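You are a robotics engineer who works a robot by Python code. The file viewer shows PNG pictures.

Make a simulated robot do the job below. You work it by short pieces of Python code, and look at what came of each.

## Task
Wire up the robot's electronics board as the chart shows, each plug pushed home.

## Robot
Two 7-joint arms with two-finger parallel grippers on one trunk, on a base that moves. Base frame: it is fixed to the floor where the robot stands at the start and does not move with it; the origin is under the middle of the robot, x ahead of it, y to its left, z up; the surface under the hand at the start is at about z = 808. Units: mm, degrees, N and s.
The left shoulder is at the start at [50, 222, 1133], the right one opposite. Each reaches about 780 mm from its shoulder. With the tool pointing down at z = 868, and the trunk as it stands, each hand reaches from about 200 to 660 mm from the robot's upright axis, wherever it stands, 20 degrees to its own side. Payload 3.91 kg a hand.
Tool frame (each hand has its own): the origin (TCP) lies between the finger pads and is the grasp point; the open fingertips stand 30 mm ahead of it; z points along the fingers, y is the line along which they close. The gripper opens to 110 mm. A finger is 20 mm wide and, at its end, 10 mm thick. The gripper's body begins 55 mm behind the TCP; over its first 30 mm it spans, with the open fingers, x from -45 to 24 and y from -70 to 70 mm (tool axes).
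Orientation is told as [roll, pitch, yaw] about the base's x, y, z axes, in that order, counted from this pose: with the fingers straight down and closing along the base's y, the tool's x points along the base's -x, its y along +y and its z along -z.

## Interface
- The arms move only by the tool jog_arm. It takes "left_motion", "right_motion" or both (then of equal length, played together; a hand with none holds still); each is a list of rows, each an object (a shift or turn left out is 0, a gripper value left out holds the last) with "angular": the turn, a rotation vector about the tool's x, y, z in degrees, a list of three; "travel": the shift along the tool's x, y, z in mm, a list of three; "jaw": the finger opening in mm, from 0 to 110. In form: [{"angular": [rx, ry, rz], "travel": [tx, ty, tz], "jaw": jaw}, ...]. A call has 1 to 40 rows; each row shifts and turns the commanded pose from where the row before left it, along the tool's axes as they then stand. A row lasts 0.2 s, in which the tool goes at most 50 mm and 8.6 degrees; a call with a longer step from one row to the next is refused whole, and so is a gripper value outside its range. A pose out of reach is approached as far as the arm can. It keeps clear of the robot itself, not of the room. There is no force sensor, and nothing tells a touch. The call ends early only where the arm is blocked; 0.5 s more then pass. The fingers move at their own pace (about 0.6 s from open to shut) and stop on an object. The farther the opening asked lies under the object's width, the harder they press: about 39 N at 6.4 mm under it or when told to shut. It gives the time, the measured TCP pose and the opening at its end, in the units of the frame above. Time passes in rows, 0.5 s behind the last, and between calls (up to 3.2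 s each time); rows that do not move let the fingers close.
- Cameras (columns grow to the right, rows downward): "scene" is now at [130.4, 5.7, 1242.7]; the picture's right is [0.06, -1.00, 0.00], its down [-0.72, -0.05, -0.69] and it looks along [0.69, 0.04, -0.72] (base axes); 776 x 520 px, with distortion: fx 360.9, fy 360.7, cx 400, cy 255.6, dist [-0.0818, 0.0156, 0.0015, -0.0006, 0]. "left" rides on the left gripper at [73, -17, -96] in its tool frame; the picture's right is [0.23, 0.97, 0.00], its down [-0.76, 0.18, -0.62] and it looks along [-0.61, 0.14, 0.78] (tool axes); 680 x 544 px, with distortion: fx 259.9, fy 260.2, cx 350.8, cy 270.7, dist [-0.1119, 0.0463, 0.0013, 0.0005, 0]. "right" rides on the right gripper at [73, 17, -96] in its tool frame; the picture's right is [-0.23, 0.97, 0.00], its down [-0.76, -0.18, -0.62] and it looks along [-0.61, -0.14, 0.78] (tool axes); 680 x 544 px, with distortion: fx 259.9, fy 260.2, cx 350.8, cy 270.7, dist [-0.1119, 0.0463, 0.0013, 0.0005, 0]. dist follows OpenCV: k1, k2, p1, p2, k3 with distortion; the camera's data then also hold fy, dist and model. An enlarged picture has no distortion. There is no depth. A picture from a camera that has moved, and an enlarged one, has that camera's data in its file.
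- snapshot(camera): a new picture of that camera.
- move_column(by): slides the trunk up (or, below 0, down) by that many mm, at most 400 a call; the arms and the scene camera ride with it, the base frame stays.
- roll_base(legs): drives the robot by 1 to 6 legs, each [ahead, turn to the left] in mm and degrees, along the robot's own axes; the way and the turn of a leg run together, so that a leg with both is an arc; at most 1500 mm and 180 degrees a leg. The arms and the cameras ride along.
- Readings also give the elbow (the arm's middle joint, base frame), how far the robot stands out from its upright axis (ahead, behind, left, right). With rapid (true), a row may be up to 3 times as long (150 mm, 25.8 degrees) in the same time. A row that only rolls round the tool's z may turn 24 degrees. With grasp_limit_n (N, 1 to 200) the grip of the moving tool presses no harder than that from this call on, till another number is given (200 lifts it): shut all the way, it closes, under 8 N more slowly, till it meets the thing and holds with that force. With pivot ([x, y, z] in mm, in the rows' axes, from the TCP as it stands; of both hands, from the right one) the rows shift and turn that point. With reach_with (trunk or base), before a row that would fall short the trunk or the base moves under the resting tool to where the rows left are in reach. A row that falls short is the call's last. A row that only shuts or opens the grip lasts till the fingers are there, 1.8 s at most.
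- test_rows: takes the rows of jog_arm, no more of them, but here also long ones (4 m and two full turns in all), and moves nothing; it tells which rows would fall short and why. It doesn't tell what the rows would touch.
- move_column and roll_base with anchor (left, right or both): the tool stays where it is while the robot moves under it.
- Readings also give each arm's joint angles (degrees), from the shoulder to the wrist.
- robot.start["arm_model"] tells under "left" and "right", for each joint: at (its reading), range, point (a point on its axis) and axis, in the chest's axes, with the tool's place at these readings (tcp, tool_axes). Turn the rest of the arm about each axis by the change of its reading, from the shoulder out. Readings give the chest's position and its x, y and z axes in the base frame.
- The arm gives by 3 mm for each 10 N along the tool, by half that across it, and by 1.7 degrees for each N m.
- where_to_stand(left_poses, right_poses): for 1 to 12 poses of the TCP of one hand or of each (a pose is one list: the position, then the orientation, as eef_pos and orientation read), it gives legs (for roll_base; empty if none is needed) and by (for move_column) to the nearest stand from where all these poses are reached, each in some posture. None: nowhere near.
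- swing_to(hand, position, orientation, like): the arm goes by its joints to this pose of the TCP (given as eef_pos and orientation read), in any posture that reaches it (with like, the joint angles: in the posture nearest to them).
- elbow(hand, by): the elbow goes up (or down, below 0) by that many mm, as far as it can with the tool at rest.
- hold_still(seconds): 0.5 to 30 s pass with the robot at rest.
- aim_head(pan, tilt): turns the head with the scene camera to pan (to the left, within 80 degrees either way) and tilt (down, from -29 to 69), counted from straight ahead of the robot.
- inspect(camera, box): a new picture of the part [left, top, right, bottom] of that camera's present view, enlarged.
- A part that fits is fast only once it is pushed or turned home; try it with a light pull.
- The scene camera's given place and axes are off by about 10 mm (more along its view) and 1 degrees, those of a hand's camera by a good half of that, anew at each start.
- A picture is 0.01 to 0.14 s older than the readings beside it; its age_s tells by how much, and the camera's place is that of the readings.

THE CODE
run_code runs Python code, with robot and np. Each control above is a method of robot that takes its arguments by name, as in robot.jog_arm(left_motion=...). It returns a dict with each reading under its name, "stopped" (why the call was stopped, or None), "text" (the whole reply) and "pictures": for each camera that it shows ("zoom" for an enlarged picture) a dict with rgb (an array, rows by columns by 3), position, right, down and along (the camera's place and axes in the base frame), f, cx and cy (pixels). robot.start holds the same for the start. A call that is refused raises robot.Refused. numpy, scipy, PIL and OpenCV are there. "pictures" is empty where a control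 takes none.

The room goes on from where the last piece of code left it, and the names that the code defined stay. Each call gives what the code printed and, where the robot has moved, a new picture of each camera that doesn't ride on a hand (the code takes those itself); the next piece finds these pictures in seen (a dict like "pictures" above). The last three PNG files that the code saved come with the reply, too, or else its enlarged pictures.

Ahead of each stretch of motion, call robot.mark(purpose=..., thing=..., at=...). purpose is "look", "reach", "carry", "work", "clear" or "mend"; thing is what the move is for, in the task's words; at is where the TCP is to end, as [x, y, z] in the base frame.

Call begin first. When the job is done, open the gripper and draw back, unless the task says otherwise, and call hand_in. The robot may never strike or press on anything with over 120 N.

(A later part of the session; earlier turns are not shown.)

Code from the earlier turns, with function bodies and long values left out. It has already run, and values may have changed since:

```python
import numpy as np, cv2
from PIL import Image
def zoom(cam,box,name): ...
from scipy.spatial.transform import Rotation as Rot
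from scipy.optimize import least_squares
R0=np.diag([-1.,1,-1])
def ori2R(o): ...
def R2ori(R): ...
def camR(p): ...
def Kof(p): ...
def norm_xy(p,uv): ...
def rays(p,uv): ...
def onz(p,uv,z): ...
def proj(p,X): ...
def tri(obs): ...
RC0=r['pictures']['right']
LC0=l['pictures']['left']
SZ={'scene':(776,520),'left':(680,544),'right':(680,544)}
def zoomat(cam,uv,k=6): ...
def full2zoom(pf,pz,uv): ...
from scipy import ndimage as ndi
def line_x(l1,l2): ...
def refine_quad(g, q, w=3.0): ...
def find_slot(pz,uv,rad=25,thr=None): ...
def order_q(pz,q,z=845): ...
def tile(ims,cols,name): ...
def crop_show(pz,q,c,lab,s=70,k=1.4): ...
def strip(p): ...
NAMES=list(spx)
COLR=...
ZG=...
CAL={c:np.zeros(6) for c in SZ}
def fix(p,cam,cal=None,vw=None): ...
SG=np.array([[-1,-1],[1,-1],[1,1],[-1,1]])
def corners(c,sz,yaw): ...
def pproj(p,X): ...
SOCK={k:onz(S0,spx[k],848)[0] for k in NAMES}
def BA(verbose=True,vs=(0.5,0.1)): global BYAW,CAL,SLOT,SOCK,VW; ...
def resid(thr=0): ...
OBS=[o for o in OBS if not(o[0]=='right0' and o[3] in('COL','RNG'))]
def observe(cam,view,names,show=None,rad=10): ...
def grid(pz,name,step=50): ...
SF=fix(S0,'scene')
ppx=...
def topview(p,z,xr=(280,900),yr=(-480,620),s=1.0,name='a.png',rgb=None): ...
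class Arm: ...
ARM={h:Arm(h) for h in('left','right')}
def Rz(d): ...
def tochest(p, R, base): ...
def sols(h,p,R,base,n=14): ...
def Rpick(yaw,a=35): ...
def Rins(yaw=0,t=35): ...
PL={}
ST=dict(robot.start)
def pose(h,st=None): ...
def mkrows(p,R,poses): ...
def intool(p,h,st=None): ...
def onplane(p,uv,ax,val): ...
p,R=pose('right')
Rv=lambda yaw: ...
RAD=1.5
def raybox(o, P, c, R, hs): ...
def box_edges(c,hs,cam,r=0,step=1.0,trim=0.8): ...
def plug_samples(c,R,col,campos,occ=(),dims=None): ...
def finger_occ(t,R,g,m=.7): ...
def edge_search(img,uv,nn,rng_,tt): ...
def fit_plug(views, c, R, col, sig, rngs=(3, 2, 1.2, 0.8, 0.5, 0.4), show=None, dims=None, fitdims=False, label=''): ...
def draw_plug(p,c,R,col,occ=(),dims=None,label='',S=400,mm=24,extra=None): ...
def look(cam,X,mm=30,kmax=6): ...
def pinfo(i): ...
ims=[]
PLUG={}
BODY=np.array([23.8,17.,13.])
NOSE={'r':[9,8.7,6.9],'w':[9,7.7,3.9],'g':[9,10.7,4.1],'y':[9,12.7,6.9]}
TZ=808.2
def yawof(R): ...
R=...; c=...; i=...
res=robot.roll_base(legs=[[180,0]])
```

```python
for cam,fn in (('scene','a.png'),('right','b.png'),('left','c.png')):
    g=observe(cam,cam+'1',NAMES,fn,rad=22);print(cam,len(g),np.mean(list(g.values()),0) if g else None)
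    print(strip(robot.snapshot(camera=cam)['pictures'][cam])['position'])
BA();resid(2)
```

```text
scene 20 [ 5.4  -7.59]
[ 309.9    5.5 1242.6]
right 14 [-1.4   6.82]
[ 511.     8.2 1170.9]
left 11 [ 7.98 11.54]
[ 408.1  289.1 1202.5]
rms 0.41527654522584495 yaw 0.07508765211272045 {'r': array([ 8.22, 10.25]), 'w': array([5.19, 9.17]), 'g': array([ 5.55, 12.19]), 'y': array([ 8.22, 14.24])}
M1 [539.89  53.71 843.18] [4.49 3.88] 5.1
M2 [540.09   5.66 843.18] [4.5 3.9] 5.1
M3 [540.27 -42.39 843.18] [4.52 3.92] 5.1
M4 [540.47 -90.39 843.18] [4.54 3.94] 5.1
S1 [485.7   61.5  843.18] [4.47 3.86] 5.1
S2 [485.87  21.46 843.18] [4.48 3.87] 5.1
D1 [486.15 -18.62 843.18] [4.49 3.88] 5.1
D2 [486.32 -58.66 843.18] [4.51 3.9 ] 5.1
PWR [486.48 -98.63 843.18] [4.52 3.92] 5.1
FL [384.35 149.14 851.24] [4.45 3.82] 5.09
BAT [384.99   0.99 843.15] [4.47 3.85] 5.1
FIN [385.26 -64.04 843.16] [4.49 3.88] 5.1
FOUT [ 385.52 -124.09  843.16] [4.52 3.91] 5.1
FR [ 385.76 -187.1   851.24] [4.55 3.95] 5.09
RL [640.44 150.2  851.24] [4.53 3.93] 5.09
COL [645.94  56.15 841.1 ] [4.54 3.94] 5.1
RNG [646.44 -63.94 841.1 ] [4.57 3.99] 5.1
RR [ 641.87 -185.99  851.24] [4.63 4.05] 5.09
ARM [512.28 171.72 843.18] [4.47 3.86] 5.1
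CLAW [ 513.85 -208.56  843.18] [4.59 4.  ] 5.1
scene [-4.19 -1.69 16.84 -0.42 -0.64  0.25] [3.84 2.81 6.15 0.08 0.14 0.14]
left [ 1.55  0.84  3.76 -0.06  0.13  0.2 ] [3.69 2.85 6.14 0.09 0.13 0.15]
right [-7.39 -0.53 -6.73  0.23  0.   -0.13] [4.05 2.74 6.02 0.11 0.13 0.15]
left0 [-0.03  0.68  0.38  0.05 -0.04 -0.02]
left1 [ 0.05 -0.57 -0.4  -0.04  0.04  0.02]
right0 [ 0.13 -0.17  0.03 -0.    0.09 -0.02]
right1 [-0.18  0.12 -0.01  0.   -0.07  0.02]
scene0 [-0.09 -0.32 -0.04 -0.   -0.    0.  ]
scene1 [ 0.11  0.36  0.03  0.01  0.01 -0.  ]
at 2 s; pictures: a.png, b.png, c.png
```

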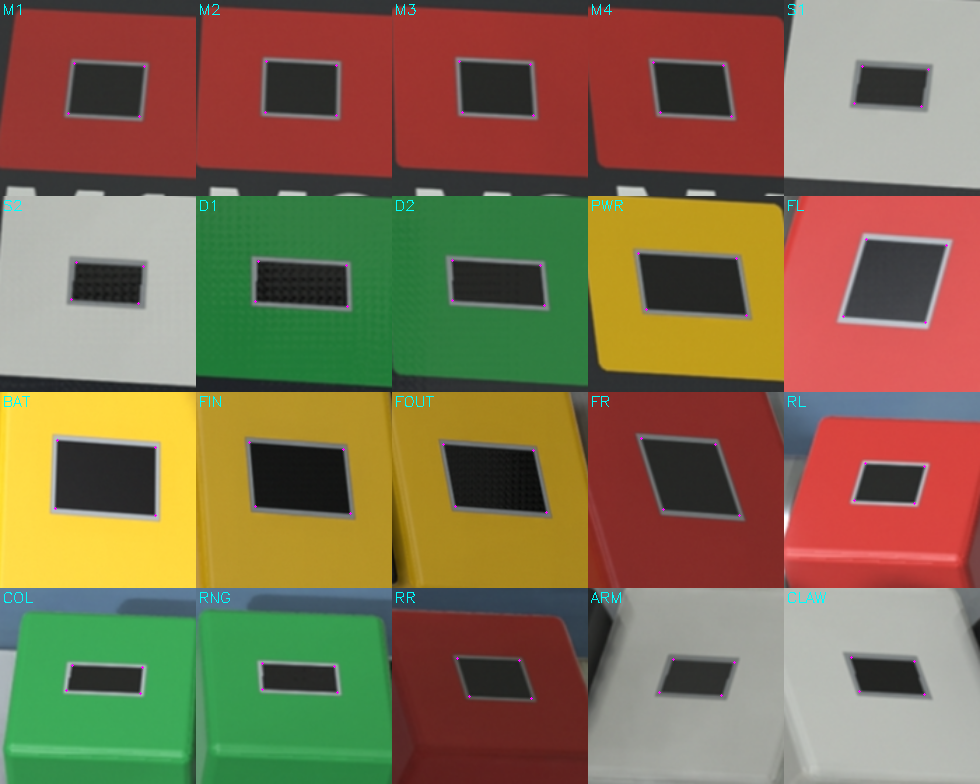

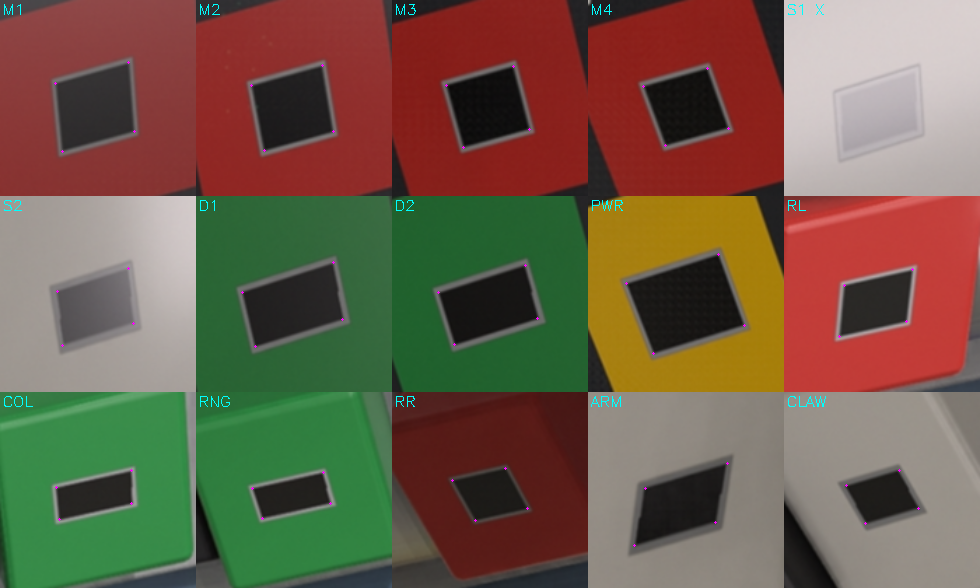

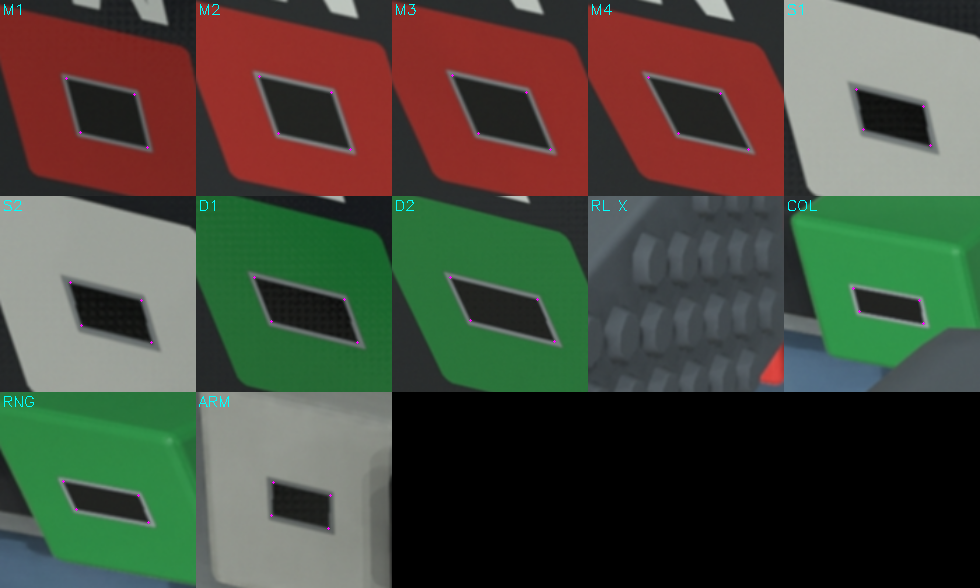

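```python
MOUNT={'left':np.array([73.,-17,-96]),'right':np.array([73.,17,-96])}
MR={'left':ori2R([0,0,0]).T@camR(LC0),'right':ori2R([0,0,0]).T@camR(RC0)}
print(MR)
M=MR['right'].copy();MR['left']=np.diag([1,-1,1])@M@np.diag([-1,1,1]);print(MR['left'])
def true_pose(h):
    p=robot.snapshot(camera=h)['pictures'][h];R=camR(p)@MR[h].T;return p['position']-R@MOUNT[h],R
for h in MOUNT:t,R=true_pose(h);print(h,t,R2ori(R))
TIPZ={};ims=[]
for h in MOUNT:
    t,R=true_pose(h)
    for s in(-1,1):
        X=t+R@[0,55*s,25];z=look(h,X,16);TIPZ[h,s]=z;im=z['rgb'].copy();im=(255*(im/255.)**.6).astype(np.uint8)
        for u in pproj(z,[t+R@[x,55*s,30] for x in(-10,10)]):cv2.circle(im,(int(u[0]),int(u[1])),3,(255,0,255),-1)
        for x in range(0,680,50):cv2.line(im,(x,0),(x,6),(255,0,255),1);cv2.putText(im,str(x),(x+2,16),0,.35,(255,0,255),1)
        for y in range(0,544,50):cv2.line(im,(0,y),(6,y),(255,0,255),1);cv2.putText(im,str(y),(8,y+4),0,.35,(255,0,255),1)
        ims.append(im[:544,:680])
tile(ims[:2],2,'a.png');tile(ims[2:],2,'b.png')
```

```text
{'left': array([[ 0.23, -0.76, -0.61],
       [ 0.97,  0.18,  0.14],
       [ 0.  , -0.62,  0.78]]), 'right': array([[-0.23, -0.76, -0.61],
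       [ 0.97, -0.18, -0.14],
       [ 0.  , -0.62,  0.78]])}
[[ 0.23 -0.76 -0.61]
 [ 0.97  0.18  0.14]
 [-0.   -0.62  0.78]]
left [ 481.05  306.12 1106.47] [ 0.03  0.03 -0.02]
right [ 583.61   -8.95 1074.63] [-0.    0.21 -0.12]
at 2 s; pictures: a.png, b.png
```

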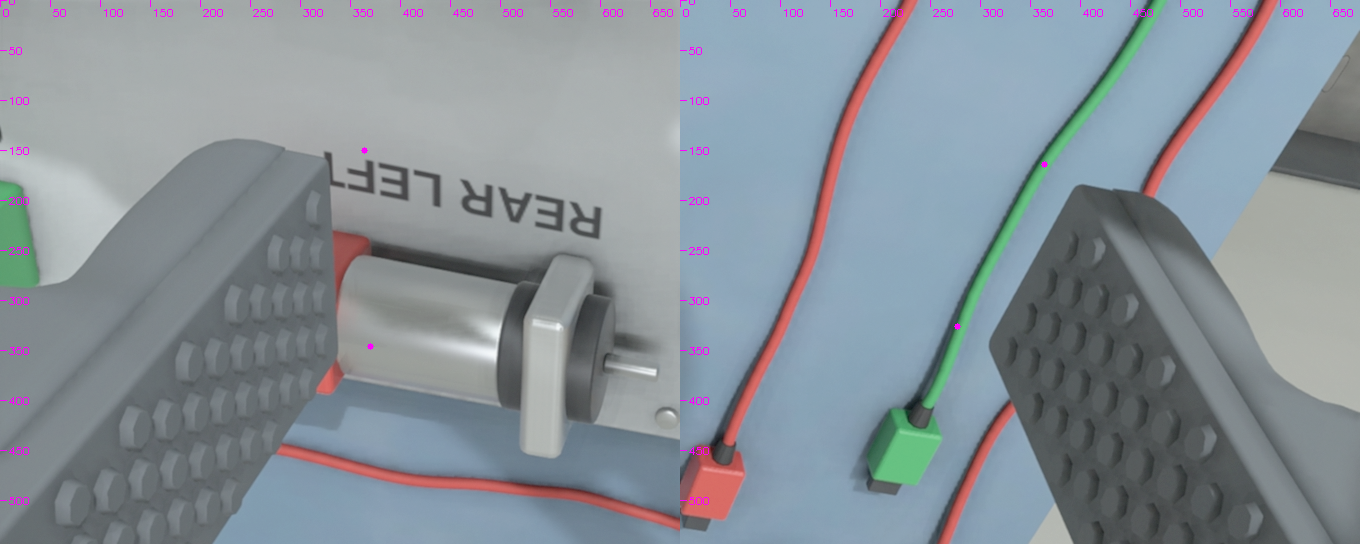

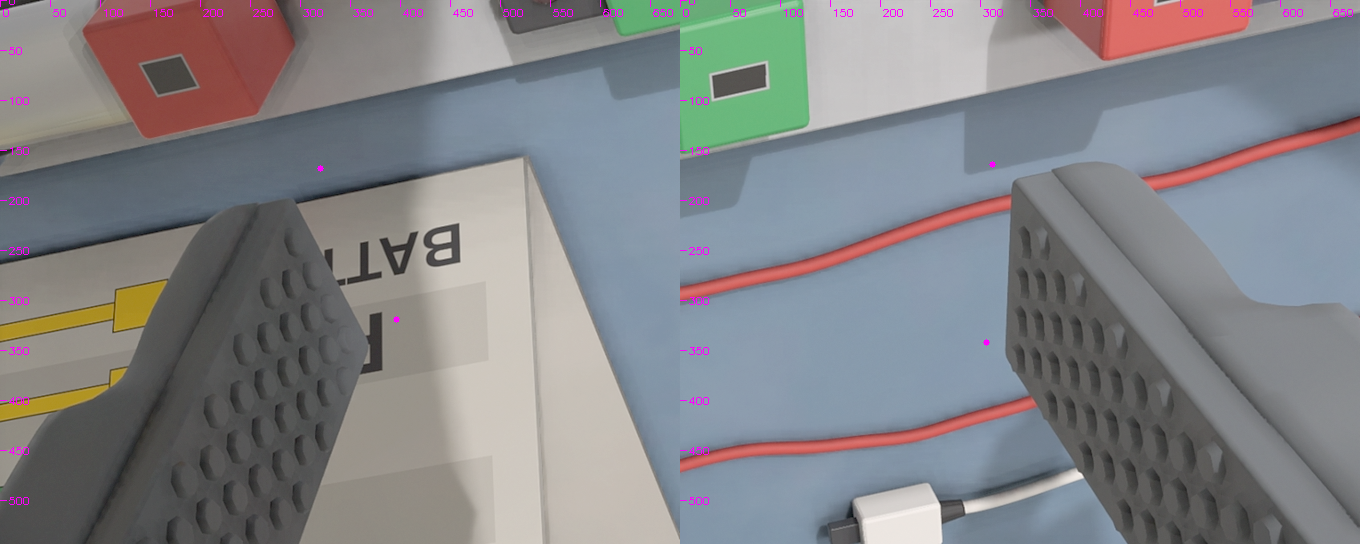

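```python
tips={('left',-1):[(327,158),(337,362)],('left',1):[(400,184),(309,346)],('right',-1):[(295,199),(369,345)],('right',1):[(333,180),(326,354)]}
TIPN={h:np.vstack([norm_xy(TIPZ[h,s],tips[h,s]) for s in(-1,1)]) for h in MOUNT}
TIPX=np.array([[x,55*s,29.8] for s in(-1,1) for x in(9.8,-9.8)])
def tipres(h,cal):
    R=MR[h]@Rot.from_rotvec(np.radians(cal[3:])).as_matrix();t=MOUNT[h]+MR[h]@cal[:3];c=(TIPX-t)@R
    return ((c[:,:2]/c[:,2:]-TIPN[h])*c[:,2:]).ravel()
for h in MOUNT:
    s=least_squares(lambda t:tipres(h,np.r_[t,CAL[h][3:]]),CAL[h][:3]);print(h,s.x,s.fun,'change in tool axes',MR[h]@(s.x-CAL[h][:3]))
```

```text
left [ 1.25 -1.72 11.73] [ 0.06 -0.16  0.04 -0.22  0.04  0.02 -0.14  0.37] change in tool axes [-2.96  0.38  7.83]
right [-6.56 -3.35 -0.44] [-0.26 -0.63  0.24 -0.05  0.07 -0.03 -0.05  0.71] change in tool axes [-1.87  0.43  6.67]
at 2 s; pictures: none, as the robot has not moved
```

```python
S1_=robot.snapshot(camera='scene')['pictures']['scene'];SF=fix(S1_,'scene')
c,R=PLUG['yL1'];c=c+[4,-1,-3.5]
c,R,i=fit_plug([(look(cm,c),()) for cm in ('scene','left')],c,R,'y',[5,5,5,1,1,3],rngs=(4,3,2,1.2,.8,.5),show='b.png');print(c,pinfo(i))
zb=zoomat('scene',(290,285),5);grid(zb,'a.png');zb=fix(zb,'scene')
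zl=TIPZ['left',-1]
```

```text
[687.96 303.05 809.59] x[ 0.97  2.52 -1.61  0.05  0.19 -1.32] sd[0.19 0.07 0.15 0.74 0.56 0.3 ] inl 0.96 n 167
at 2 s; pictures: b.png, a.png
```

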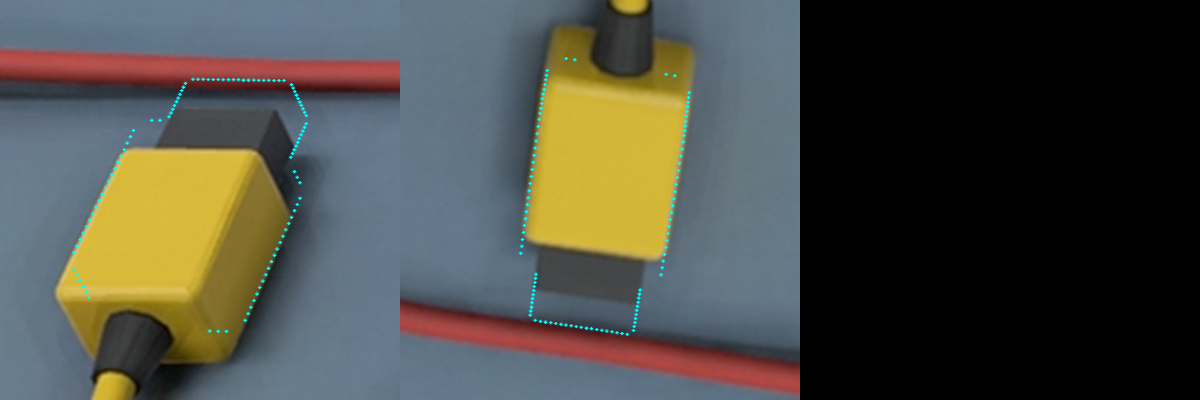

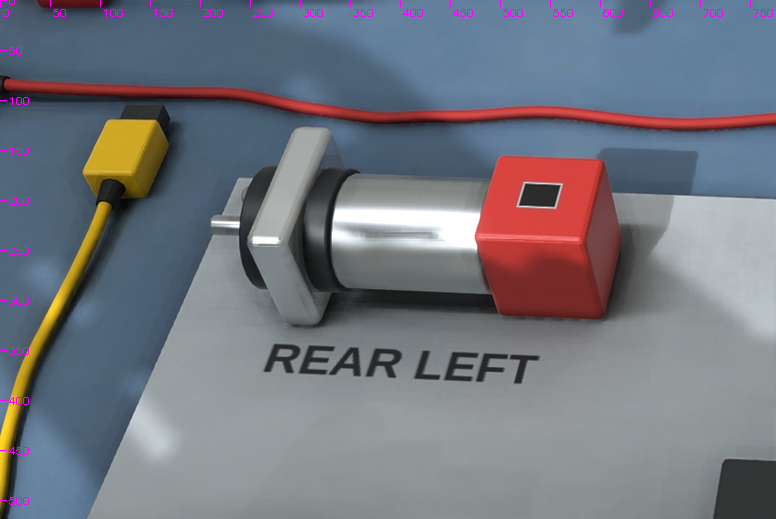

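```python
def cmask(rgb,col):
    f=ndi.gaussian_filter(rgb.astype(float),(1,1,0))+1;r_,g_,b_=f[...,0],f[...,1],f[...,2]
    if col=='r':return (r_>1.5*g_)&(r_>1.5*b_)&(r_>35)
    if col=='g':return (g_>1.3*r_)&(g_>1.15*b_)&(g_>25)
    if col=='y':return (r_>1.6*b_)&(g_>1.4*b_)&(g_>.6*r_)&(r_>40)
    return (r_>.88*b_)&(f.min(2)>95)&(r_<1.2*b_)
CORN=np.array([[i,j,k] for i in(-1,1) for j in(-1,1) for k in(-1,1)])
def hullmask(p,c,R):
    u=pproj(p,(CORN*(BODY/2-.4))@R.T+c);m=np.zeros(p['rgb'].shape[:2],np.uint8);cv2.fillConvexPoly(m,cv2.convexHull(np.round(u).astype(np.int32)),1);return m
def blob_uv(p,c,R,col,maxmm=25):
    # where the body centre appears, by matching the body's outline to the colour mask
    sc=p['f']/((c-p['position'])@p['along']);m=cmask(p['rgb'],col).astype(np.float32)
    u0=pproj(p,c)[0];u=pproj(p,(CORN*(BODY/2-.4))@R.T+c)-u0;n=int(np.abs(u).max()+3*sc)+2
    T=np.zeros((2*n+1,2*n+1),np.uint8);cv2.fillConvexPoly(T,cv2.convexHull(np.round(u+n).astype(np.int32)),1)
    k=int(2*sc)*2+1;ring=cv2.dilate(T,np.ones((k,k),np.uint8))-T;T=T.astype(np.float32);K=(T-ring*.7)/T.sum()
    s=cv2.filter2D(m,-1,K.astype(np.float32),borderType=cv2.BORDER_CONSTANT);yy,xx=np.mgrid[:s.shape[0],:s.shape[1]];d=np.hypot(xx-u0[0],yy-u0[1])/sc
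    s2=np.where(d<maxmm,s-.002*d,-9);j=np.unravel_index(s2.argmax(),s.shape);return np.array([j[1],j[0]],float),s[j]
def table_plug(k,cam='scene',z=None,**kw):
    c,R=PLUG[k];c=c.copy();c[2]=TZ+6.5 if z is None else z;p=look(cam,c,35);uv,s=blob_uv(p,c,R,k[0],14);c=onz(p,uv,c[2])[0]
    c,R,i=fit_plug([(p,())],c,R,k[0],[2,2,.01,.01,.01,5],rngs=(1.2,.8,.5,.4),label=k);return c,R,i
c,R=PLUG['yL1'];c=c+[2,1,-4];vs=[look(cm,c) for cm in('scene','left')]
c,e=tri([(p,blob_uv(p,c,R,'y')[0]) for p in vs]);print(c,e)
c,R,i=fit_plug([(p,()) for p in vs],c,R,'y',[2,2,2,1,1,3],rngs=(1.2,.8,.5));print(c,pinfo(i));TZ=c[2]-6.5
PLUG['w11']=(np.r_[onz(SF,(357,200),TZ+6.5)[0]],Rz(-90));PLUG['w21']=(np.r_[onz(SF,(372,216),TZ+6.5)[0]],Rz(-90));ims=i['ims']
for k in ['rA1','gL1','rB1','yL1','w10','w20','w11','w21','rC0','rC1','rD0','rD1','yR1','gR1']:
    c,R,i=table_plug(k);PLUG[k]=(c,R);print(k,c,yawof(R).round(1),i['inl']);ims+=i['ims']
tile([cv2.resize(i,(250,250),interpolation=cv2.INTER_AREA) for i in ims],4,'a.png')
Lz=fix(robot.snapshot(camera='left')['pictures']['left'],'left')
print('bracket',tri([(zb,(248,244)),(zl,(528,320))]),tri([(zb,(328,128)),(zl,(560,455))]))
```

```text
[683.79 302.98 809.72] [np.float64(0.1017383868556082), np.float64(0.10173838685547601)]
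[683.16 302.87 809.72] x[-0.64 -0.07 -0.   -0.25  0.55 -1.06] sd[0.13 0.06 0.13 0.65 0.42 0.21] inl 0.99 n 205
rA1 [798.27 549.3  809.72] 0.3 0.96
gL1 [717.67 514.96 809.72] 0.3 0.95
rB1 [748.96 454.53 809.72] 0.5 0.97
yL1 [682.9  302.81 809.72] 2.0 0.94
w10 [854.82 530.36 809.72] 90.8 0.91
w20 [794.74 496.09 809.72] 93.3 0.91
w11 [856.89 132.5  809.72] -90.3 0.92
w21 [814.38  98.75 809.72] -88.0 0.88
rC0 [765.92 354.53 809.72] 93.1 0.98
rC1 [787.31 -42.54 809.72] -86.9 0.96
rD0 [713.5  376.19 809.72] 90.8 0.96
rD1 [718.4  -21.64 809.72] -89.1 1.0
yR1 [ 654.05 -331.45  809.72] 0.9 0.94
gR1 [ 655.8  -416.15  809.72] 0.2 0.78
bracket (array([611.93, 221.8 , 861.37]), [np.float64(1.501223165941251), np.float64(1.5012231659413562)]) (array([674.69, 226.72, 835.67]), [np.float64(1.4520141967138778), np.float64(1.4520141967138551)])
at 2 s; pictures: a.png
```

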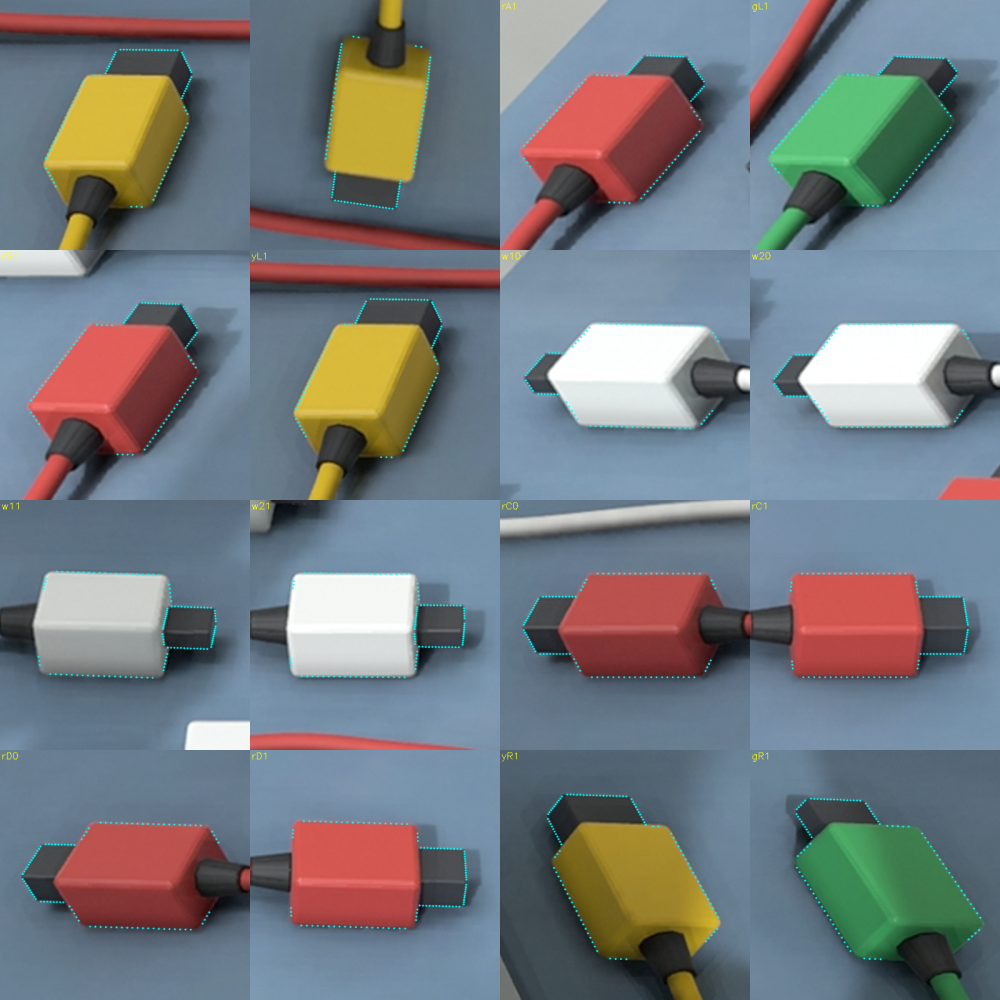

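```python
from scipy.spatial.transform import Slerp
CMD={h:true_pose(h) for h in MOUNT};JAW={'left':110.,'right':110.}
CMD['right']=(CMD['right'][0],ori2R([0,0,-.05]))
def ang(Ra,Rb):return np.degrees(Rot.from_matrix(Ra.T@Rb).magnitude())
def plan(L=None,R=None,v=38.,w=7.5,sm=2.5,start=None):
    # L,R: lists of (p,R,jaw) or None (hold); waypoints of the two hands are reached together
    W={h:x for h,x in(('left',L),('right',R)) if x};n=max(len(x) for x in W.values());K={}
    for h,x in W.items():
        cur=(start or CMD)[h][:2]+(JAW[h],);K[h]=[cur]
        for i in range(n):
            e=x[i] if i<len(x) else None
            if e is not None:cur=(np.array(e[0],float),cur[1] if e[1] is None else e[1],cur[2] if len(e)<3 or e[2] is None else e[2])
            K[h].append(cur)
    vv=np.broadcast_to(v,n)
    T=np.r_[0,np.cumsum([max([.05]+[max(np.linalg.norm(K[h][i+1][0]-K[h][i][0])/vv[i],ang(K[h][i][1],K[h][i+1][1])/w) for h in K]) for i in range(n)])]
    N=max(1,int(np.ceil(T[-1]+sm-1e-6)));tt=np.arange(1,N+1)*(T[-1]+sm)/N;sub=np.linspace(0,sm,21);out={}
    for h in K:
        sl=Slerp(T,Rot.from_matrix([k[1] for k in K[h]]));P=np.array([k[0] for k in K[h]]);J=[k[2] for k in K[h]];o=[]
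        for t in tt:
            s=np.clip(t-sub,0,T[-1]);o.append((np.array([np.interp(s,T,P[:,a]).mean() for a in range(3)]),sl(s).mean().as_matrix(),float(np.interp(s,T,J).mean())))
        o[-1]=K[h][-1];out[h]=o
    return out
def rowsof(pl,a=0,b=None,start=None):
    kw={}
    for h,o in pl.items():
        p,R=(start or CMD)[h][:2] if a==0 else o[a-1][:2];seg=o[a:b];rows=mkrows(p,R,seg)
        if all(abs(s[2]-JAW[h])<1e-6 for s in seg):
            for r_ in rows:r_.pop('jaw',None)
        kw[h+'_motion']=rows
    return kw
def test(pl):
    n=len(next(iter(pl.values())));k=int(np.ceil(n/40));idx=list(range(n-1,-1,-k))[::-1]
    return robot.test_rows(**rowsof({h:[o[i] for i in idx] for h,o in pl.items()}))['text']
def report(hs):
    for h in hs:
        t,R=true_pose(h);e=Rot.from_matrix(R@CMD[h][1].T).as_rotvec(degrees=True)
        print(f" {h}: cmd {CMD[h][0]} err {t-CMD[h][0]} rot {e} eef-err {np.array(ST[h+'_eef_pos'])-CMD[h][0]} gap {ST[h+'_finger_gap']} q {np.round(ST[h+'_joint angles']).astype(int)} elb {np.round(ST[h+'_elbow']).astype(int)}")
def run(pl,check=True,quiet=False,**kw):
    n=len(next(iter(pl.values())))
    if check:
        t=test(pl)
        if 'every row' not in t:print('NOT RUN:',t);raise RuntimeError(t)
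    for a in range(0,n,40):
        res=robot.jog_arm(**rowsof(pl,a,a+40),**kw);ST.update(res)
        for h,o in pl.items():e=o[min(a+40,n)-1];CMD[h]=e[:2];JAW[h]=e[2]
        if res['stopped']:
            print('STOPPED',res['stopped']);print(res['text'])
            for h in pl:CMD[h]=true_pose(h)
            raise RuntimeError('stopped')
    if not quiet:print('rows',n,'t',res['time'],'chest z',res['chest position'][2]);report(pl)
    return res
def go(L=None,R=None,v=38.,w=7.5,sm=2.5,**kw):return run(plan(L,R,v,w,sm),**kw)
def Rpl(psi,phi=0):  # plug frame: nose yaw psi, pitched down by phi
    return Rz(psi)@Rot.from_euler('y',phi,degrees=True).as_matrix()
TIP=23.
def grasp_table(a,h0=1.5,gf=2.0):  # tool pose in the plug frame
    Rt=Rpick(0,a);cor=np.array([BODY[0]/2-20*np.sin(np.radians(a))-gf,0,-BODY[2]/2+h0]);return cor-Rt@[-10,0,TIP],Rt
def grasp_air(a,off=3.,gf=2.5):
    Rt=Rpick(0,a);cor=np.array([BODY[0]/2-gf,0,off]);return cor-Rt@[10,0,TIP],Rt
def tool_at(c,Rp,g):return np.array(c,float)+Rp@g[0],Rp@g[1]
c,Rp=PLUG['rD0'];g=grasp_table(42);pg,Rg=tool_at(c,Rp,g);print(pg,R2ori(Rg))
UP=np.array([0,0,1.])
L=[(pg+[0,-15,55],Rg,38),(pg,Rg),tool_at([713,340,880],Rpl(90,10),g),tool_at([713,200,1000],Rpl(90,60),g),tool_at([710,60,1070],Rpl(90,90),g),tool_at([690,60,1150],Rpl(90,90),g),tool_at([600,80,1190],Rpl(90,90),g),tool_at([540,54,900],Rpl(180,90),g)]
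print(test(plan(L)))
ga=grasp_air(30)
Rr=[tool_at([590,-130,1010],Rpl(270,90),ga),tool_at([600,10,950],Rpl(270,90),ga),tool_at([642,-186,900],Rpl(180,90),ga),tool_at([642,-186,863],Rpl(180,90),ga)]
print(test(plan(None,Rr)))
```

```text
[713.7  362.31 827.54] [ -0.    48.   -89.16]
left hand would fall short: row 7, 8, 9, 10, 11, 23, 24 (row 7: joint 1, 2 at its end (1 is at the shoulder); short by 46.0 mm and 13.0 degrees; another posture of the arm reaches the last pose; with reach_with the robot looks for a place from which the rows are in reach)
right hand would fall short: row 11, 12, 13, 14, 15, 17 (row 11: joint 7 at its end (1 is at the shoulder); short by 6.0 mm and 5.0 degrees; another posture of the arm reaches the last pose; with reach_with the robot looks for a place from which the rows are in reach)
at 2 s; pictures: scene
```

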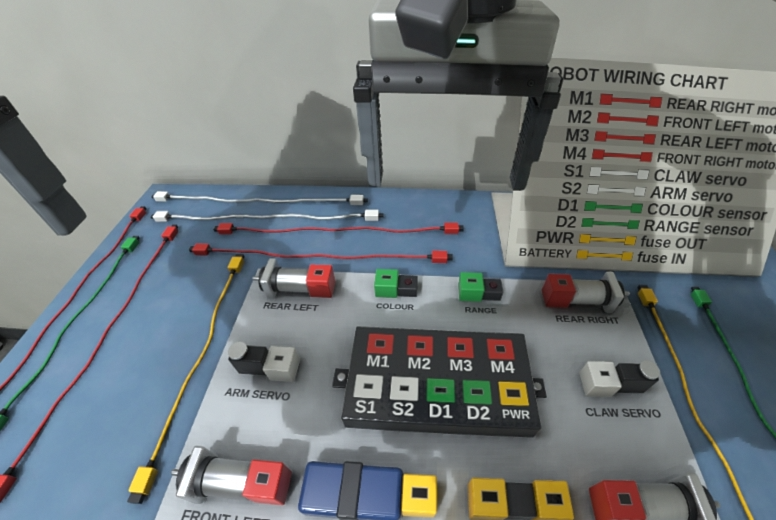

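```python
def base_now():return (ST['chest position'][0],ST['chest position'][1],0,ST['chest position'][2])
def fam(h,pR,base=None,n=40,top=7,zmin=940):
    o=[s for s in sols(h,pR[0],pR[1],base or base_now(),n) if s[2][2]>zmin and s[1][1]<95]
    sg=1 if h=='left' else -1
    for br in(1,-1):
        oo=sorted([s for s in o if s[1][5]*br>0],key=lambda s:s[1][1]);idx=np.unique(np.linspace(0,len(oo)-1,4).astype(int)) if oo else []
        for i in idx:s=oo[i];print('   ',h[0],br,'m%.0f'%s[0],s[1].round().astype(int),'elb',s[2].round().astype(int))
print('pick rD0');fam('left',(pg,Rg))
print('handover');fam('left',L[6])
print('ins M1');fam('left',L[7])
print('pick rB1');fam('left',tool_at(*PLUG['rB1'],g))
print('R handover');fam('right',Rr[1])
print('R ins RR');fam('right',Rr[3])
print('R ins D1');fam('right',tool_at([486,-18,856],Rpl(180,90),ga))
print('R pick gR1');fam('right',tool_at(*PLUG['gR1'],g))
```

```text
pick rD0
    l 1 m3 [ 95 -20 144  64 -13  45 113] elb [ 334  132 1141]
    l 1 m3 [ 45 -20  36  64  97  79  73] elb [262 133 943]
    l 1 m3 [  95   20 -144   64  -97   79  139] elb [ 335  311 1141]
    l 1 m11 [  66   31  -83   64 -145  104  124] elb [ 293  359 1029]
    l -1 m4 [  44  -19   34   64  -82  -80 -107] elb [261 136 941]
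    l -1 m7 [  58   29  -67   64   21 -108  -63] elb [282 351 997]
    l -1 m8 [  60   30  -70   64   24 -107  -61] elb [ 284  354 1004]
    l -1 m10 [  65   31  -80   64   32 -105  -57] elb [ 291  359 1023]
handover
    l 1 m3 [ 155   32 -144   95   -1   64  112] elb [ 172  372 1361]
    l 1 m6 [ 154   34 -141   95   -4   64  114] elb [ 176  378 1354]
    l 1 m21 [104  45 -68  95 -54  84 151] elb [ 267  418 1195]
    l 1 m26 [115  47 -83  95 -46  78 146] elb [ 248  425 1227]
    l -1 m3 [  79   24  -24   95  100 -112  -17] elb [ 323  336 1096]
    l -1 m7 [  81   28  -29   95  104 -108  -18] elb [ 317  353 1107]
    l -1 m14 [  85   33  -38   95  110 -101  -20] elb [ 306  375 1127]
    l -1 m33 [107  45 -72  95 129 -82 -31] elb [ 261  421 1204]
ins M1
    l 1 m6 [ 102   15 -119  138 -136   90  -49] elb [ 338  282 1184]
    l 1 m6 [  88   21 -109  138 -142  100  -60] elb [ 335  310 1118]
    l 1 m3 [  63   24  -89  138 -156  112  -82] elb [ 300  327 1009]
    l 1 m3 [  63   24  -89  138 -156  112  -82] elb [ 300  327 1009]
    l -1 m6 [  77   23 -100  138   32 -106  111] elb [ 324  322 1069]
    l -1 m3 [  64   24  -89  138   24 -112   98] elb [ 300  327 1009]
    l -1 m3 [  64   24  -89  138   24 -112   99] elb [ 301  327 1011]
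    l -1 m3 [  63   24  -89  138   24 -112   98] elb [ 300  327 1009]
pick rB1
    l 1 m4 [ 68 -10  95  82 160  71 -89] elb [ 324  188 1020]
    l 1 m34 [  18   52  -15   82 -130   43    5] elb [126 453 960]
    l 1 m39 [  37   67  -52   82 -125   29   24] elb [ 139  489 1034]
    l 1 m38 [  52   70  -74   82 -126   24   33] elb [ 150  494 1062]
    l -1 m12 [ 64 -11  90  82 -17 -72  96] elb [ 316  187 1003]
    l -1 m7 [ 99   6 140  82 -45 -51  56] elb [ 343  268 1164]
    l -1 m3 [ 101   62 -144   82   15   -9  -82] elb [ 200  480 1146]
    l -1 m37 [  72   70 -100   82   51  -18 -135] elb [ 164  495 1092]
R handover
    r 1 m15 [  53   17  -44  104 -109   98  157] elb [ 291 -294  972]
    r 1 m12 [  62   23  -56  104 -101   88  160] elb [ 302 -325 1011]
    r 1 m11 [ 79  30 -77 104 -88  71 161] elb [ 313 -354 1085]
    r 1 m12 [ 87  31 -87 104 -82  63 160] elb [ 315 -359 1122]
    r -1 m7 [  47    9  -35  104   62 -108  -27] elb [ 277 -257  943]
    r -1 m16 [ 53  16 -43 104  70 -99 -23] elb [ 289 -291  969]
    r -1 m23 [ 59  21 -51 104  76 -92 -21] elb [ 298 -315  997]
    r -1 m32 [ 66  26 -61 104  82 -83 -20] elb [ 306 -335 1030]
R ins RR
    r 1 m19 [  39   43  -49  120 -145   91 -125] elb [ 204 -415  966]
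    r 1 m19 [  40   43  -49  120 -145   91 -125] elb [ 205 -415  967]
    r 1 m24 [ 101   47 -122  120 -129   60  -92] elb [ 264 -428 1165]
    r 1 m24 [  75   52  -91  120 -134   74 -105] elb [ 241 -445 1081]
    r -1 m21 [ 34  39 -42 120  31 -94  50] elb [ 197 -401  945]
    r -1 m24 [ 56  50 -69 120  41 -82  66] elb [ 224 -439 1024]
    r -1 m24 [ 58  51 -71 120  42 -82  67] elb [ 226 -440 1031]
    r -1 m24 [ 73  52 -89 120  46 -75  74] elb [ 240 -445 1077]
R ins D1
    r 1 m5 [  64   16  -94  132 -145  110  -72] elb [ 311 -284 1003]
    r 1 m3 [  60   16  -92  132 -148  112  -75] elb [ 303 -285  988]
    r 1 m3 [  60   16  -91  132 -148  112  -75] elb [ 302 -285  987]
    r -1 m12 [  93    8 -115  132   51  -89  130] elb [ 347 -246 1140]
    r -1 m9 [  70   15  -99  132   39 -106  113] elb [ 324 -281 1031]
    r -1 m7 [  66   16  -96  132   36 -108  110] elb [ 316 -283 1013]
    r -1 m3 [  60   16  -91  132   32 -112  104] elb [ 301 -285  985]
R pick gR1
    r 1 m3 [  74  -19  109  108  161   82 -106] elb [ 325 -143 1049]
    r 1 m3 [  74  -19  109  108  161   82 -106] elb [ 325 -143 1049]
    r 1 m24 [ -11   55    2  108 -140   44   19] elb [  37 -466  963]
    r 1 m4 [  60   83  -94  108 -160   25   72] elb [  96 -516 1106]
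    r -1 m10 [ 86 -13 122 108 -26 -77  61] elb [ 342 -170 1104]
    r -1 m4 [105   4 143 108 -36 -63  38] elb [ 341 -254 1192]
    r -1 m21 [  90   82 -126  108   14  -24  -99] elb [ 107 -515 1121]
    r -1 m36 [  55   83  -89  108   21  -25 -109] elb [  95 -516 1103]
at 2 s; pictures: none, as the robot has not moved
```

```python
def ikw(h,pR,q,base=None):
    pc,Rc=tochest(pR[0],pR[1],base or base_now());return ARM[h].ik(pc,Rc,q)
def fkw(h,q):
    t,R,Ps,_=ARM[h].fk(q);b=np.array(ST['chest position']);return t+b,R,Ps+b
def simswing(h,q1):
    q0=np.array(ST[h+'_joint angles'])
    for s in np.linspace(0,1,9):
        t,R,Ps=fkw(h,q0+s*(q1-q0));print('  tcp',t.round(),'dir',R[:,2],'wrist',Ps[5].round(),'elb',Ps[3].round())
preL=(pg+[0,-10,75],Rg);qL,e=ikw('left',preL,[75,33,-90,64,40,-100,-50]);print(qL,e);simswing('left',qL)
preR=Rr[0];qR,e=ikw('right',preR,[70,35,-70,110,85,-80,-20]);print(qR,e);simswing('right',qR)
```

```text
[  77.87   34.16  -89.84   72.02   44.48 -110.81  -54.75] 0.0437022393383368
  tcp [ 480.  305. 1107.] dir [-0. -0. -1.] wrist [ 480.  305. 1297.] elb [ 247.  475. 1290.]
  tcp [ 502.  372. 1087.] dir [ 0.06 -0.05 -1.  ] wrist [ 491.  382. 1276.] elb [ 231.  501. 1238.]
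  tcp [ 518.  421. 1043.] dir [ 0.06 -0.09 -0.99] wrist [ 507.  437. 1232.] elb [ 233.  516. 1181.]
  tcp [535. 444. 984.] dir [ 0.01 -0.1  -1.  ] wrist [ 534.  463. 1173.] elb [ 254.  519. 1128.]
  tcp [558. 442. 926.] dir [-0.07 -0.06 -1.  ] wrist [ 572.  454. 1115.] elb [ 291.  509. 1084.]
  tcp [587. 423. 880.] dir [-0.16  0.04 -0.99] wrist [ 617.  414. 1068.] elb [ 338.  489. 1056.]
  tcp [622. 397. 857.] dir [-0.19  0.23 -0.95] wrist [ 659.  353. 1038.] elb [ 390.  458. 1046.]
  tcp [665. 374. 862.] dir [-0.14  0.49 -0.86] wrist [ 692.  281. 1026.] elb [ 440.  418. 1055.]
  tcp [714. 352. 903.] dir [-0.01  0.74 -0.67] wrist [ 716.  211. 1030.] elb [ 481.  372. 1079.]
[ 73.85  51.2  -58.52 110.95 103.07 -85.49 -31.22] 0.004215748259957068
  tcp [ 583.  -10. 1075.] dir [ 0.  0. -1.] wrist [ 583.  -10. 1265.] elb [ 516. -281. 1194.]
  tcp [ 530.   55. 1104.] dir [-0.32  0.49 -0.81] wrist [ 592.  -39. 1257.] elb [ 513. -304. 1177.]
  tcp [ 515.   91. 1185.] dir [-0.44  0.83 -0.34] wrist [ 599.  -68. 1249.] elb [ 508. -327. 1160.]
  tcp [ 559.   86. 1267.] dir [-0.23  0.96  0.15] wrist [ 603.  -97. 1239.] elb [ 500. -349. 1144.]
  tcp [ 642.   48. 1298.] dir [0.19 0.91 0.36] wrist [ 606. -125. 1229.] elb [ 489. -370. 1129.]
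  tcp [ 716.   -4. 1258.] dir [0.58 0.78 0.21] wrist [ 605. -153. 1219.] elb [ 476. -390. 1116.]
  tcp [ 738.  -53. 1169.] dir [ 0.71  0.67 -0.21] wrist [ 603. -181. 1209.] elb [ 460. -409. 1105.]
  tcp [ 689.  -94. 1077.] dir [ 0.48  0.59 -0.64] wrist [ 597. -206. 1199.] elb [ 443. -427. 1095.]
  tcp [ 590. -136. 1026.] dir [ 0.    0.5  -0.87] wrist [ 590. -231. 1190.] elb [ 424. -444. 1088.]
at 2 s; pictures: none, as the robot has not moved
```

```python
def swing(h,pR,q):
    res=robot.swing_to(hand=h,position=[float(v) for v in pR[0]],orientation=[float(v) for v in R2ori(pR[1])],like=[float(v) for v in q]);ST.update(res)
    CMD[h]=(np.array(pR[0],float),pR[1]);print('t',res['time'],res['stopped']);report([h])
    if res['stopped']:CMD[h]=true_pose(h);raise RuntimeError(res['text'])
def mark(p,t,at):robot.mark(purpose=p,thing=t,at=[round(float(v),1) for v in at])
preL=(pg+[0,0,85],Rg);qL,e=ikw('left',preL,[88,33,-103,70,52,-103,-46]);print(qL,e)
mark('reach','red lead for M1 - rear right motor',preL[0]);swing('left',preL,qL)
def snap(cam,name):
    p=robot.snapshot(camera=cam)['pictures'][cam];Image.fromarray(p['rgb']).save(name);return p
snap('left','a.png');
```

```text
[  87.13   34.88 -103.84   72.78   55.33 -105.62  -51.35] 0.008166422014317437
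t 5.8 None
 left: cmd [713.7  362.31 912.54] err [ 0.18 -0.14 -0.62] rot [-0.03 -0.05 -0.02] eef-err [-0.4   0.09  0.86] gap 110.0 q [  86   35 -101   73   54 -107  -52] elb [ 481  376 1112]
at 6 s; pictures: scene, a.png
```

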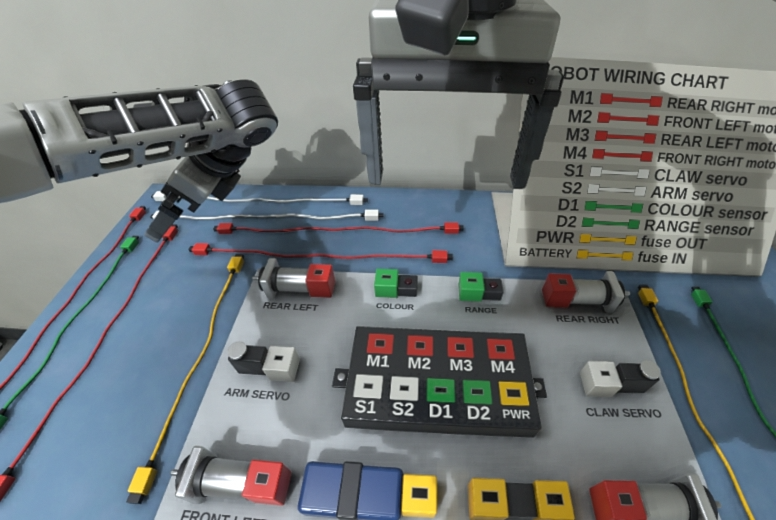

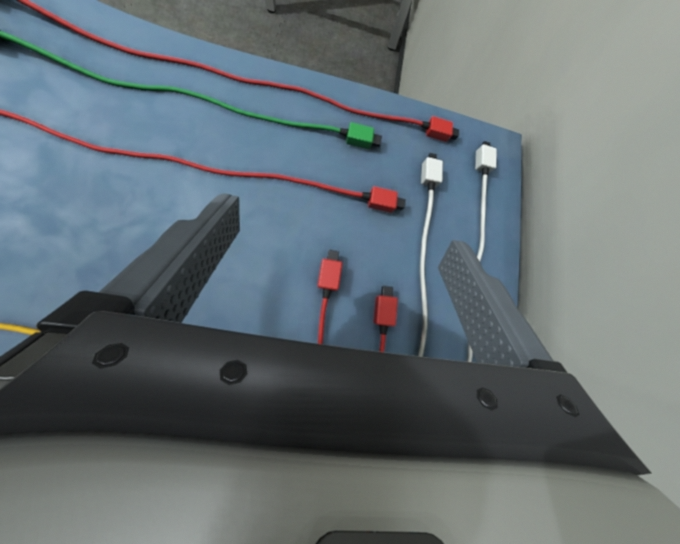

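```python
ks=['rD0','rC0','rB1','gL1','rA1','w20','w10'];obsP=[];ims=[]
for k in ks:
    c,R=PLUG[k];p=look('left',c,35);uv,s=blob_uv(p,c,R,k[0],16);c1=onz(p,uv,c[2])[0]
    c2,R2,i=fit_plug([(p,())],c1,R,k[0],[2,2,.01,.01,.01,3],rngs=(1.2,.8,.5,.4),label=k);ims+=i['ims']
    print(k,c2-c,(yawof(R2)-yawof(R)).round(1),i['inl']);obsP.append((p,pproj(p,c2)[0],c))
tile([cv2.resize(i,(300,300),interpolation=cv2.INTER_AREA) for i in ims],4,'a.png')
def f(d):
    return np.concatenate([np.cross(c-p['position']-d,rays(p,uv)[0]) for p,uv,c in obsP])
s=least_squares(f,np.zeros(3));d=s.x;print('cam shift world',d,np.abs(s.fun).max())
R1=ori2R([0,0,0]);R2=CMD['left'][1]
A=R2-R1;print('delta tool (lsq)',np.linalg.lstsq(A,d,rcond=1e-3)[0],np.linalg.svd(A)[2][2],'predicted d for fingertip calibration',A@[-2.4,.4,7.2],A@[-2.4,.4,0])
```

```text
rD0 [ 0.29 -4.72  0.  ] 0.2 0.84
rC0 [ 0.32 -4.62  0.  ] 0.0 0.85
rB1 [ 0.45 -4.92  0.  ] 0.0 0.91
gL1 [ 0.65 -4.77  0.  ] 0.0 0.89
rA1 [ 0.72 -4.72  0.  ] -0.2 0.95
w20 [ 0.31 -4.82  0.  ] -0.3 0.85
w10 [ 0.53 -4.73  0.  ] -0.3 0.81
cam shift world [-0.49  4.72  0.09] 0.19182297789334868
delta tool (lsq) [ 1.19 -2.23  1.53] [-0.38  0.38  0.84] predicted d for fingertip calibration [-2.06  3.35  0.6 ] [-1.98 -2.   -1.78]
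at 6 s; pictures: a.png
```

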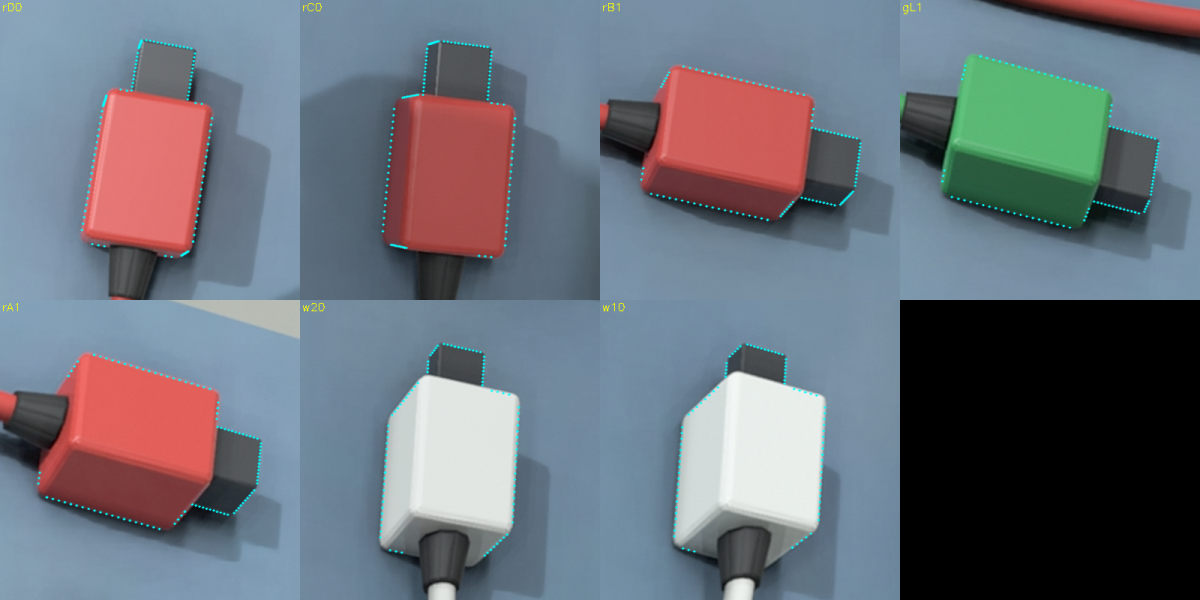

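```python
TIP=30.
def BA(verbose=1,vs=(0.5,0.1),names=None):
    global SOCK,CAL,SLOT,BYAW,VW
    views=sorted({o[0] for o in OBS});vi={v:i for i,v in enumerate(views)};ci={c:i for i,c in enumerate(SZ)}
    zg=[np.mean([SOCK[k][2] for k in NAMES if ZG[k]==j]) for j in range(6)]
    x0=np.r_[np.concatenate([SOCK[k][:2] for k in NAMES]),zg,np.concatenate([SLOT[c] for c in 'rwgy']),BYAW,np.concatenate([CAL[c] for c in SZ]),np.concatenate([VW.get(v,np.zeros(6)) for v in views])]
    oV=np.array([vi[o[0]] for o in OBS]);oC=np.array([ci[o[1]] for o in OBS]);oK=np.array([NAMES.index(o[3]) for o in OBS]);oS=np.array(['rwgy'.index(COLR[o[3]]) for o in OBS]);oZ=np.array([ZG[o[3]] for o in OBS])
    oR=np.array([camR(o[2]) for o in OBS]);oP=np.array([o[2]['position'] for o in OBS]);oF=np.array([o[2]['f'] for o in OBS]);oN=np.array([(o[4]-[o[2]['cx'],o[2]['cy']])/o[2]['f'] for o in OBS])
    def res(x):
        cal=x[55:73].reshape(3,6);vw=x[73:].reshape(-1,6)
        Rc=Rot.from_rotvec(np.radians(vw[:,3:])).as_matrix()[oV]@oR@Rot.from_rotvec(np.radians(cal[:,3:])).as_matrix()[oC]
        P=oP+np.einsum('nij,nj->ni',oR,cal[oC,:3])+vw[oV,:3]
        xy=x[:40].reshape(20,2)[oK][:,None]+(SG[None]*x[46:54].reshape(4,2)[oS][:,None]/2)@Rz(x[54])[:2,:2].T
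        X=np.concatenate([xy,np.repeat(x[40+oZ][:,None,None],4,1)],2);c=np.einsum('nkj,nji->nki',X-P[:,None],Rc)
        e=(c[...,:2]/c[...,2:]-oN)*oF[:,None,None];m=e.mean(1)
        return np.concatenate([(m/.4).ravel(),(e-m[:,None]).ravel(),cal[0]/[7,7,10,.8,.8,.8],cal[1]/[4,4,6,.5,.5,.5],cal[2]/[4,4,6,.5,.5,.5],(vw/np.repeat(vs,3)).ravel(),tipres('left',cal[1])/.4,tipres('right',cal[2])/.4])
    s=least_squares(res,x0,loss='soft_l1',x_scale='jac');x=s.x
    SOCK={k:np.r_[x[2*i:2*i+2],x[40+ZG[k]]] for i,k in enumerate(NAMES)};SLOT={c:x[46+2*i:48+2*i] for i,c in enumerate('rwgy')};BYAW=x[54]
    CAL={c:x[55+6*i:61+6*i] for i,c in enumerate(SZ)};VW={v:x[73+6*i:79+6*i] for i,v in enumerate(views)}
    if verbose:
        print('rms %.2f yaw %.2f'%(np.sqrt((s.fun**2).mean()),BYAW),CAL,'M1',SOCK['M1'],'RR',SOCK['RR'])
        if verbose>1:
            for v in views:print(v,VW[v])
old=SOCK['M1'].copy();BA(2);d=SOCK['M1']-old;TZ+=d[2];print('shift',d,'TZ',TZ,SOCK['M1'][2]-TZ)
PLUG={k:(c+d,R) for k,(c,R) in PLUG.items()}
for k in ('rD0','rC0','rB1'):
    for cam in('scene','left'):c,R,i=table_plug(k,cam);print(k,cam,c,yawof(R).round(1),i['inl'])
c,R=PLUG['rD0'];vs=[(look(cm,c),()) for cm in('scene','left')]
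c,R,i=fit_plug(vs,c,R,'r',[2,2,2,1,1,3],rngs=(1.5,1.2,.8,.5,.4),show='a.png',fitdims=True);print(c,pinfo(i),i['dims'])
```

```text
rms 0.43 yaw -0.05 {'scene': array([-5.1 ,  1.59, 23.56, -0.42, -0.55,  0.35]), 'left': array([ 1.49, -1.63, 11.44, -0.05,  0.04,  0.31]), 'right': array([-6.3 , -3.45, -0.13,  0.23, -0.08, -0.02])} M1 [541.95  54.02 836.27] RR [ 643.33 -185.76  844.33]
left0 [-0.03  0.96  0.72  0.05 -0.05 -0.01]
left1 [-0.02 -0.65 -0.16 -0.04  0.04  0.02]
right0 [ 0.21 -0.01 -0.1  -0.    0.09 -0.01]
right1 [-0.17 -0.06 -0.15 -0.01 -0.06  0.03]
scene0 [-0.05 -0.16 -0.05  0.   -0.01  0.  ]
scene1 [ 0.06  0.18  0.03  0.01  0.01 -0.  ]
shift [ 2.06  0.3  -6.91] TZ 796.3048516267828 39.96557946228529
rD0 scene [716.05 376.   802.8 ] 90.3 1.0
rD0 left [713.96 375.14 802.81] 91.0 0.84
rC0 scene [768.54 354.27 802.8 ] 93.3 0.99
rC0 left [766.31 353.51 802.8 ] 93.0 0.79
rB1 scene [751.84 454.21 802.8 ] 0.4 0.94
rB1 left [749.59 453.1  802.8 ] 0.3 0.93
[714.21 374.82 804.77] x[-1.66  1.37  1.97 -1.29  0.14 -0.5 ] sd[0.06 0.03 0.09 0.52 0.37 0.18] inl 0.87 n 196 [23.71 16.38 13.37  9.04  9.2   5.7 ]
at 6 s; pictures: a.png
```

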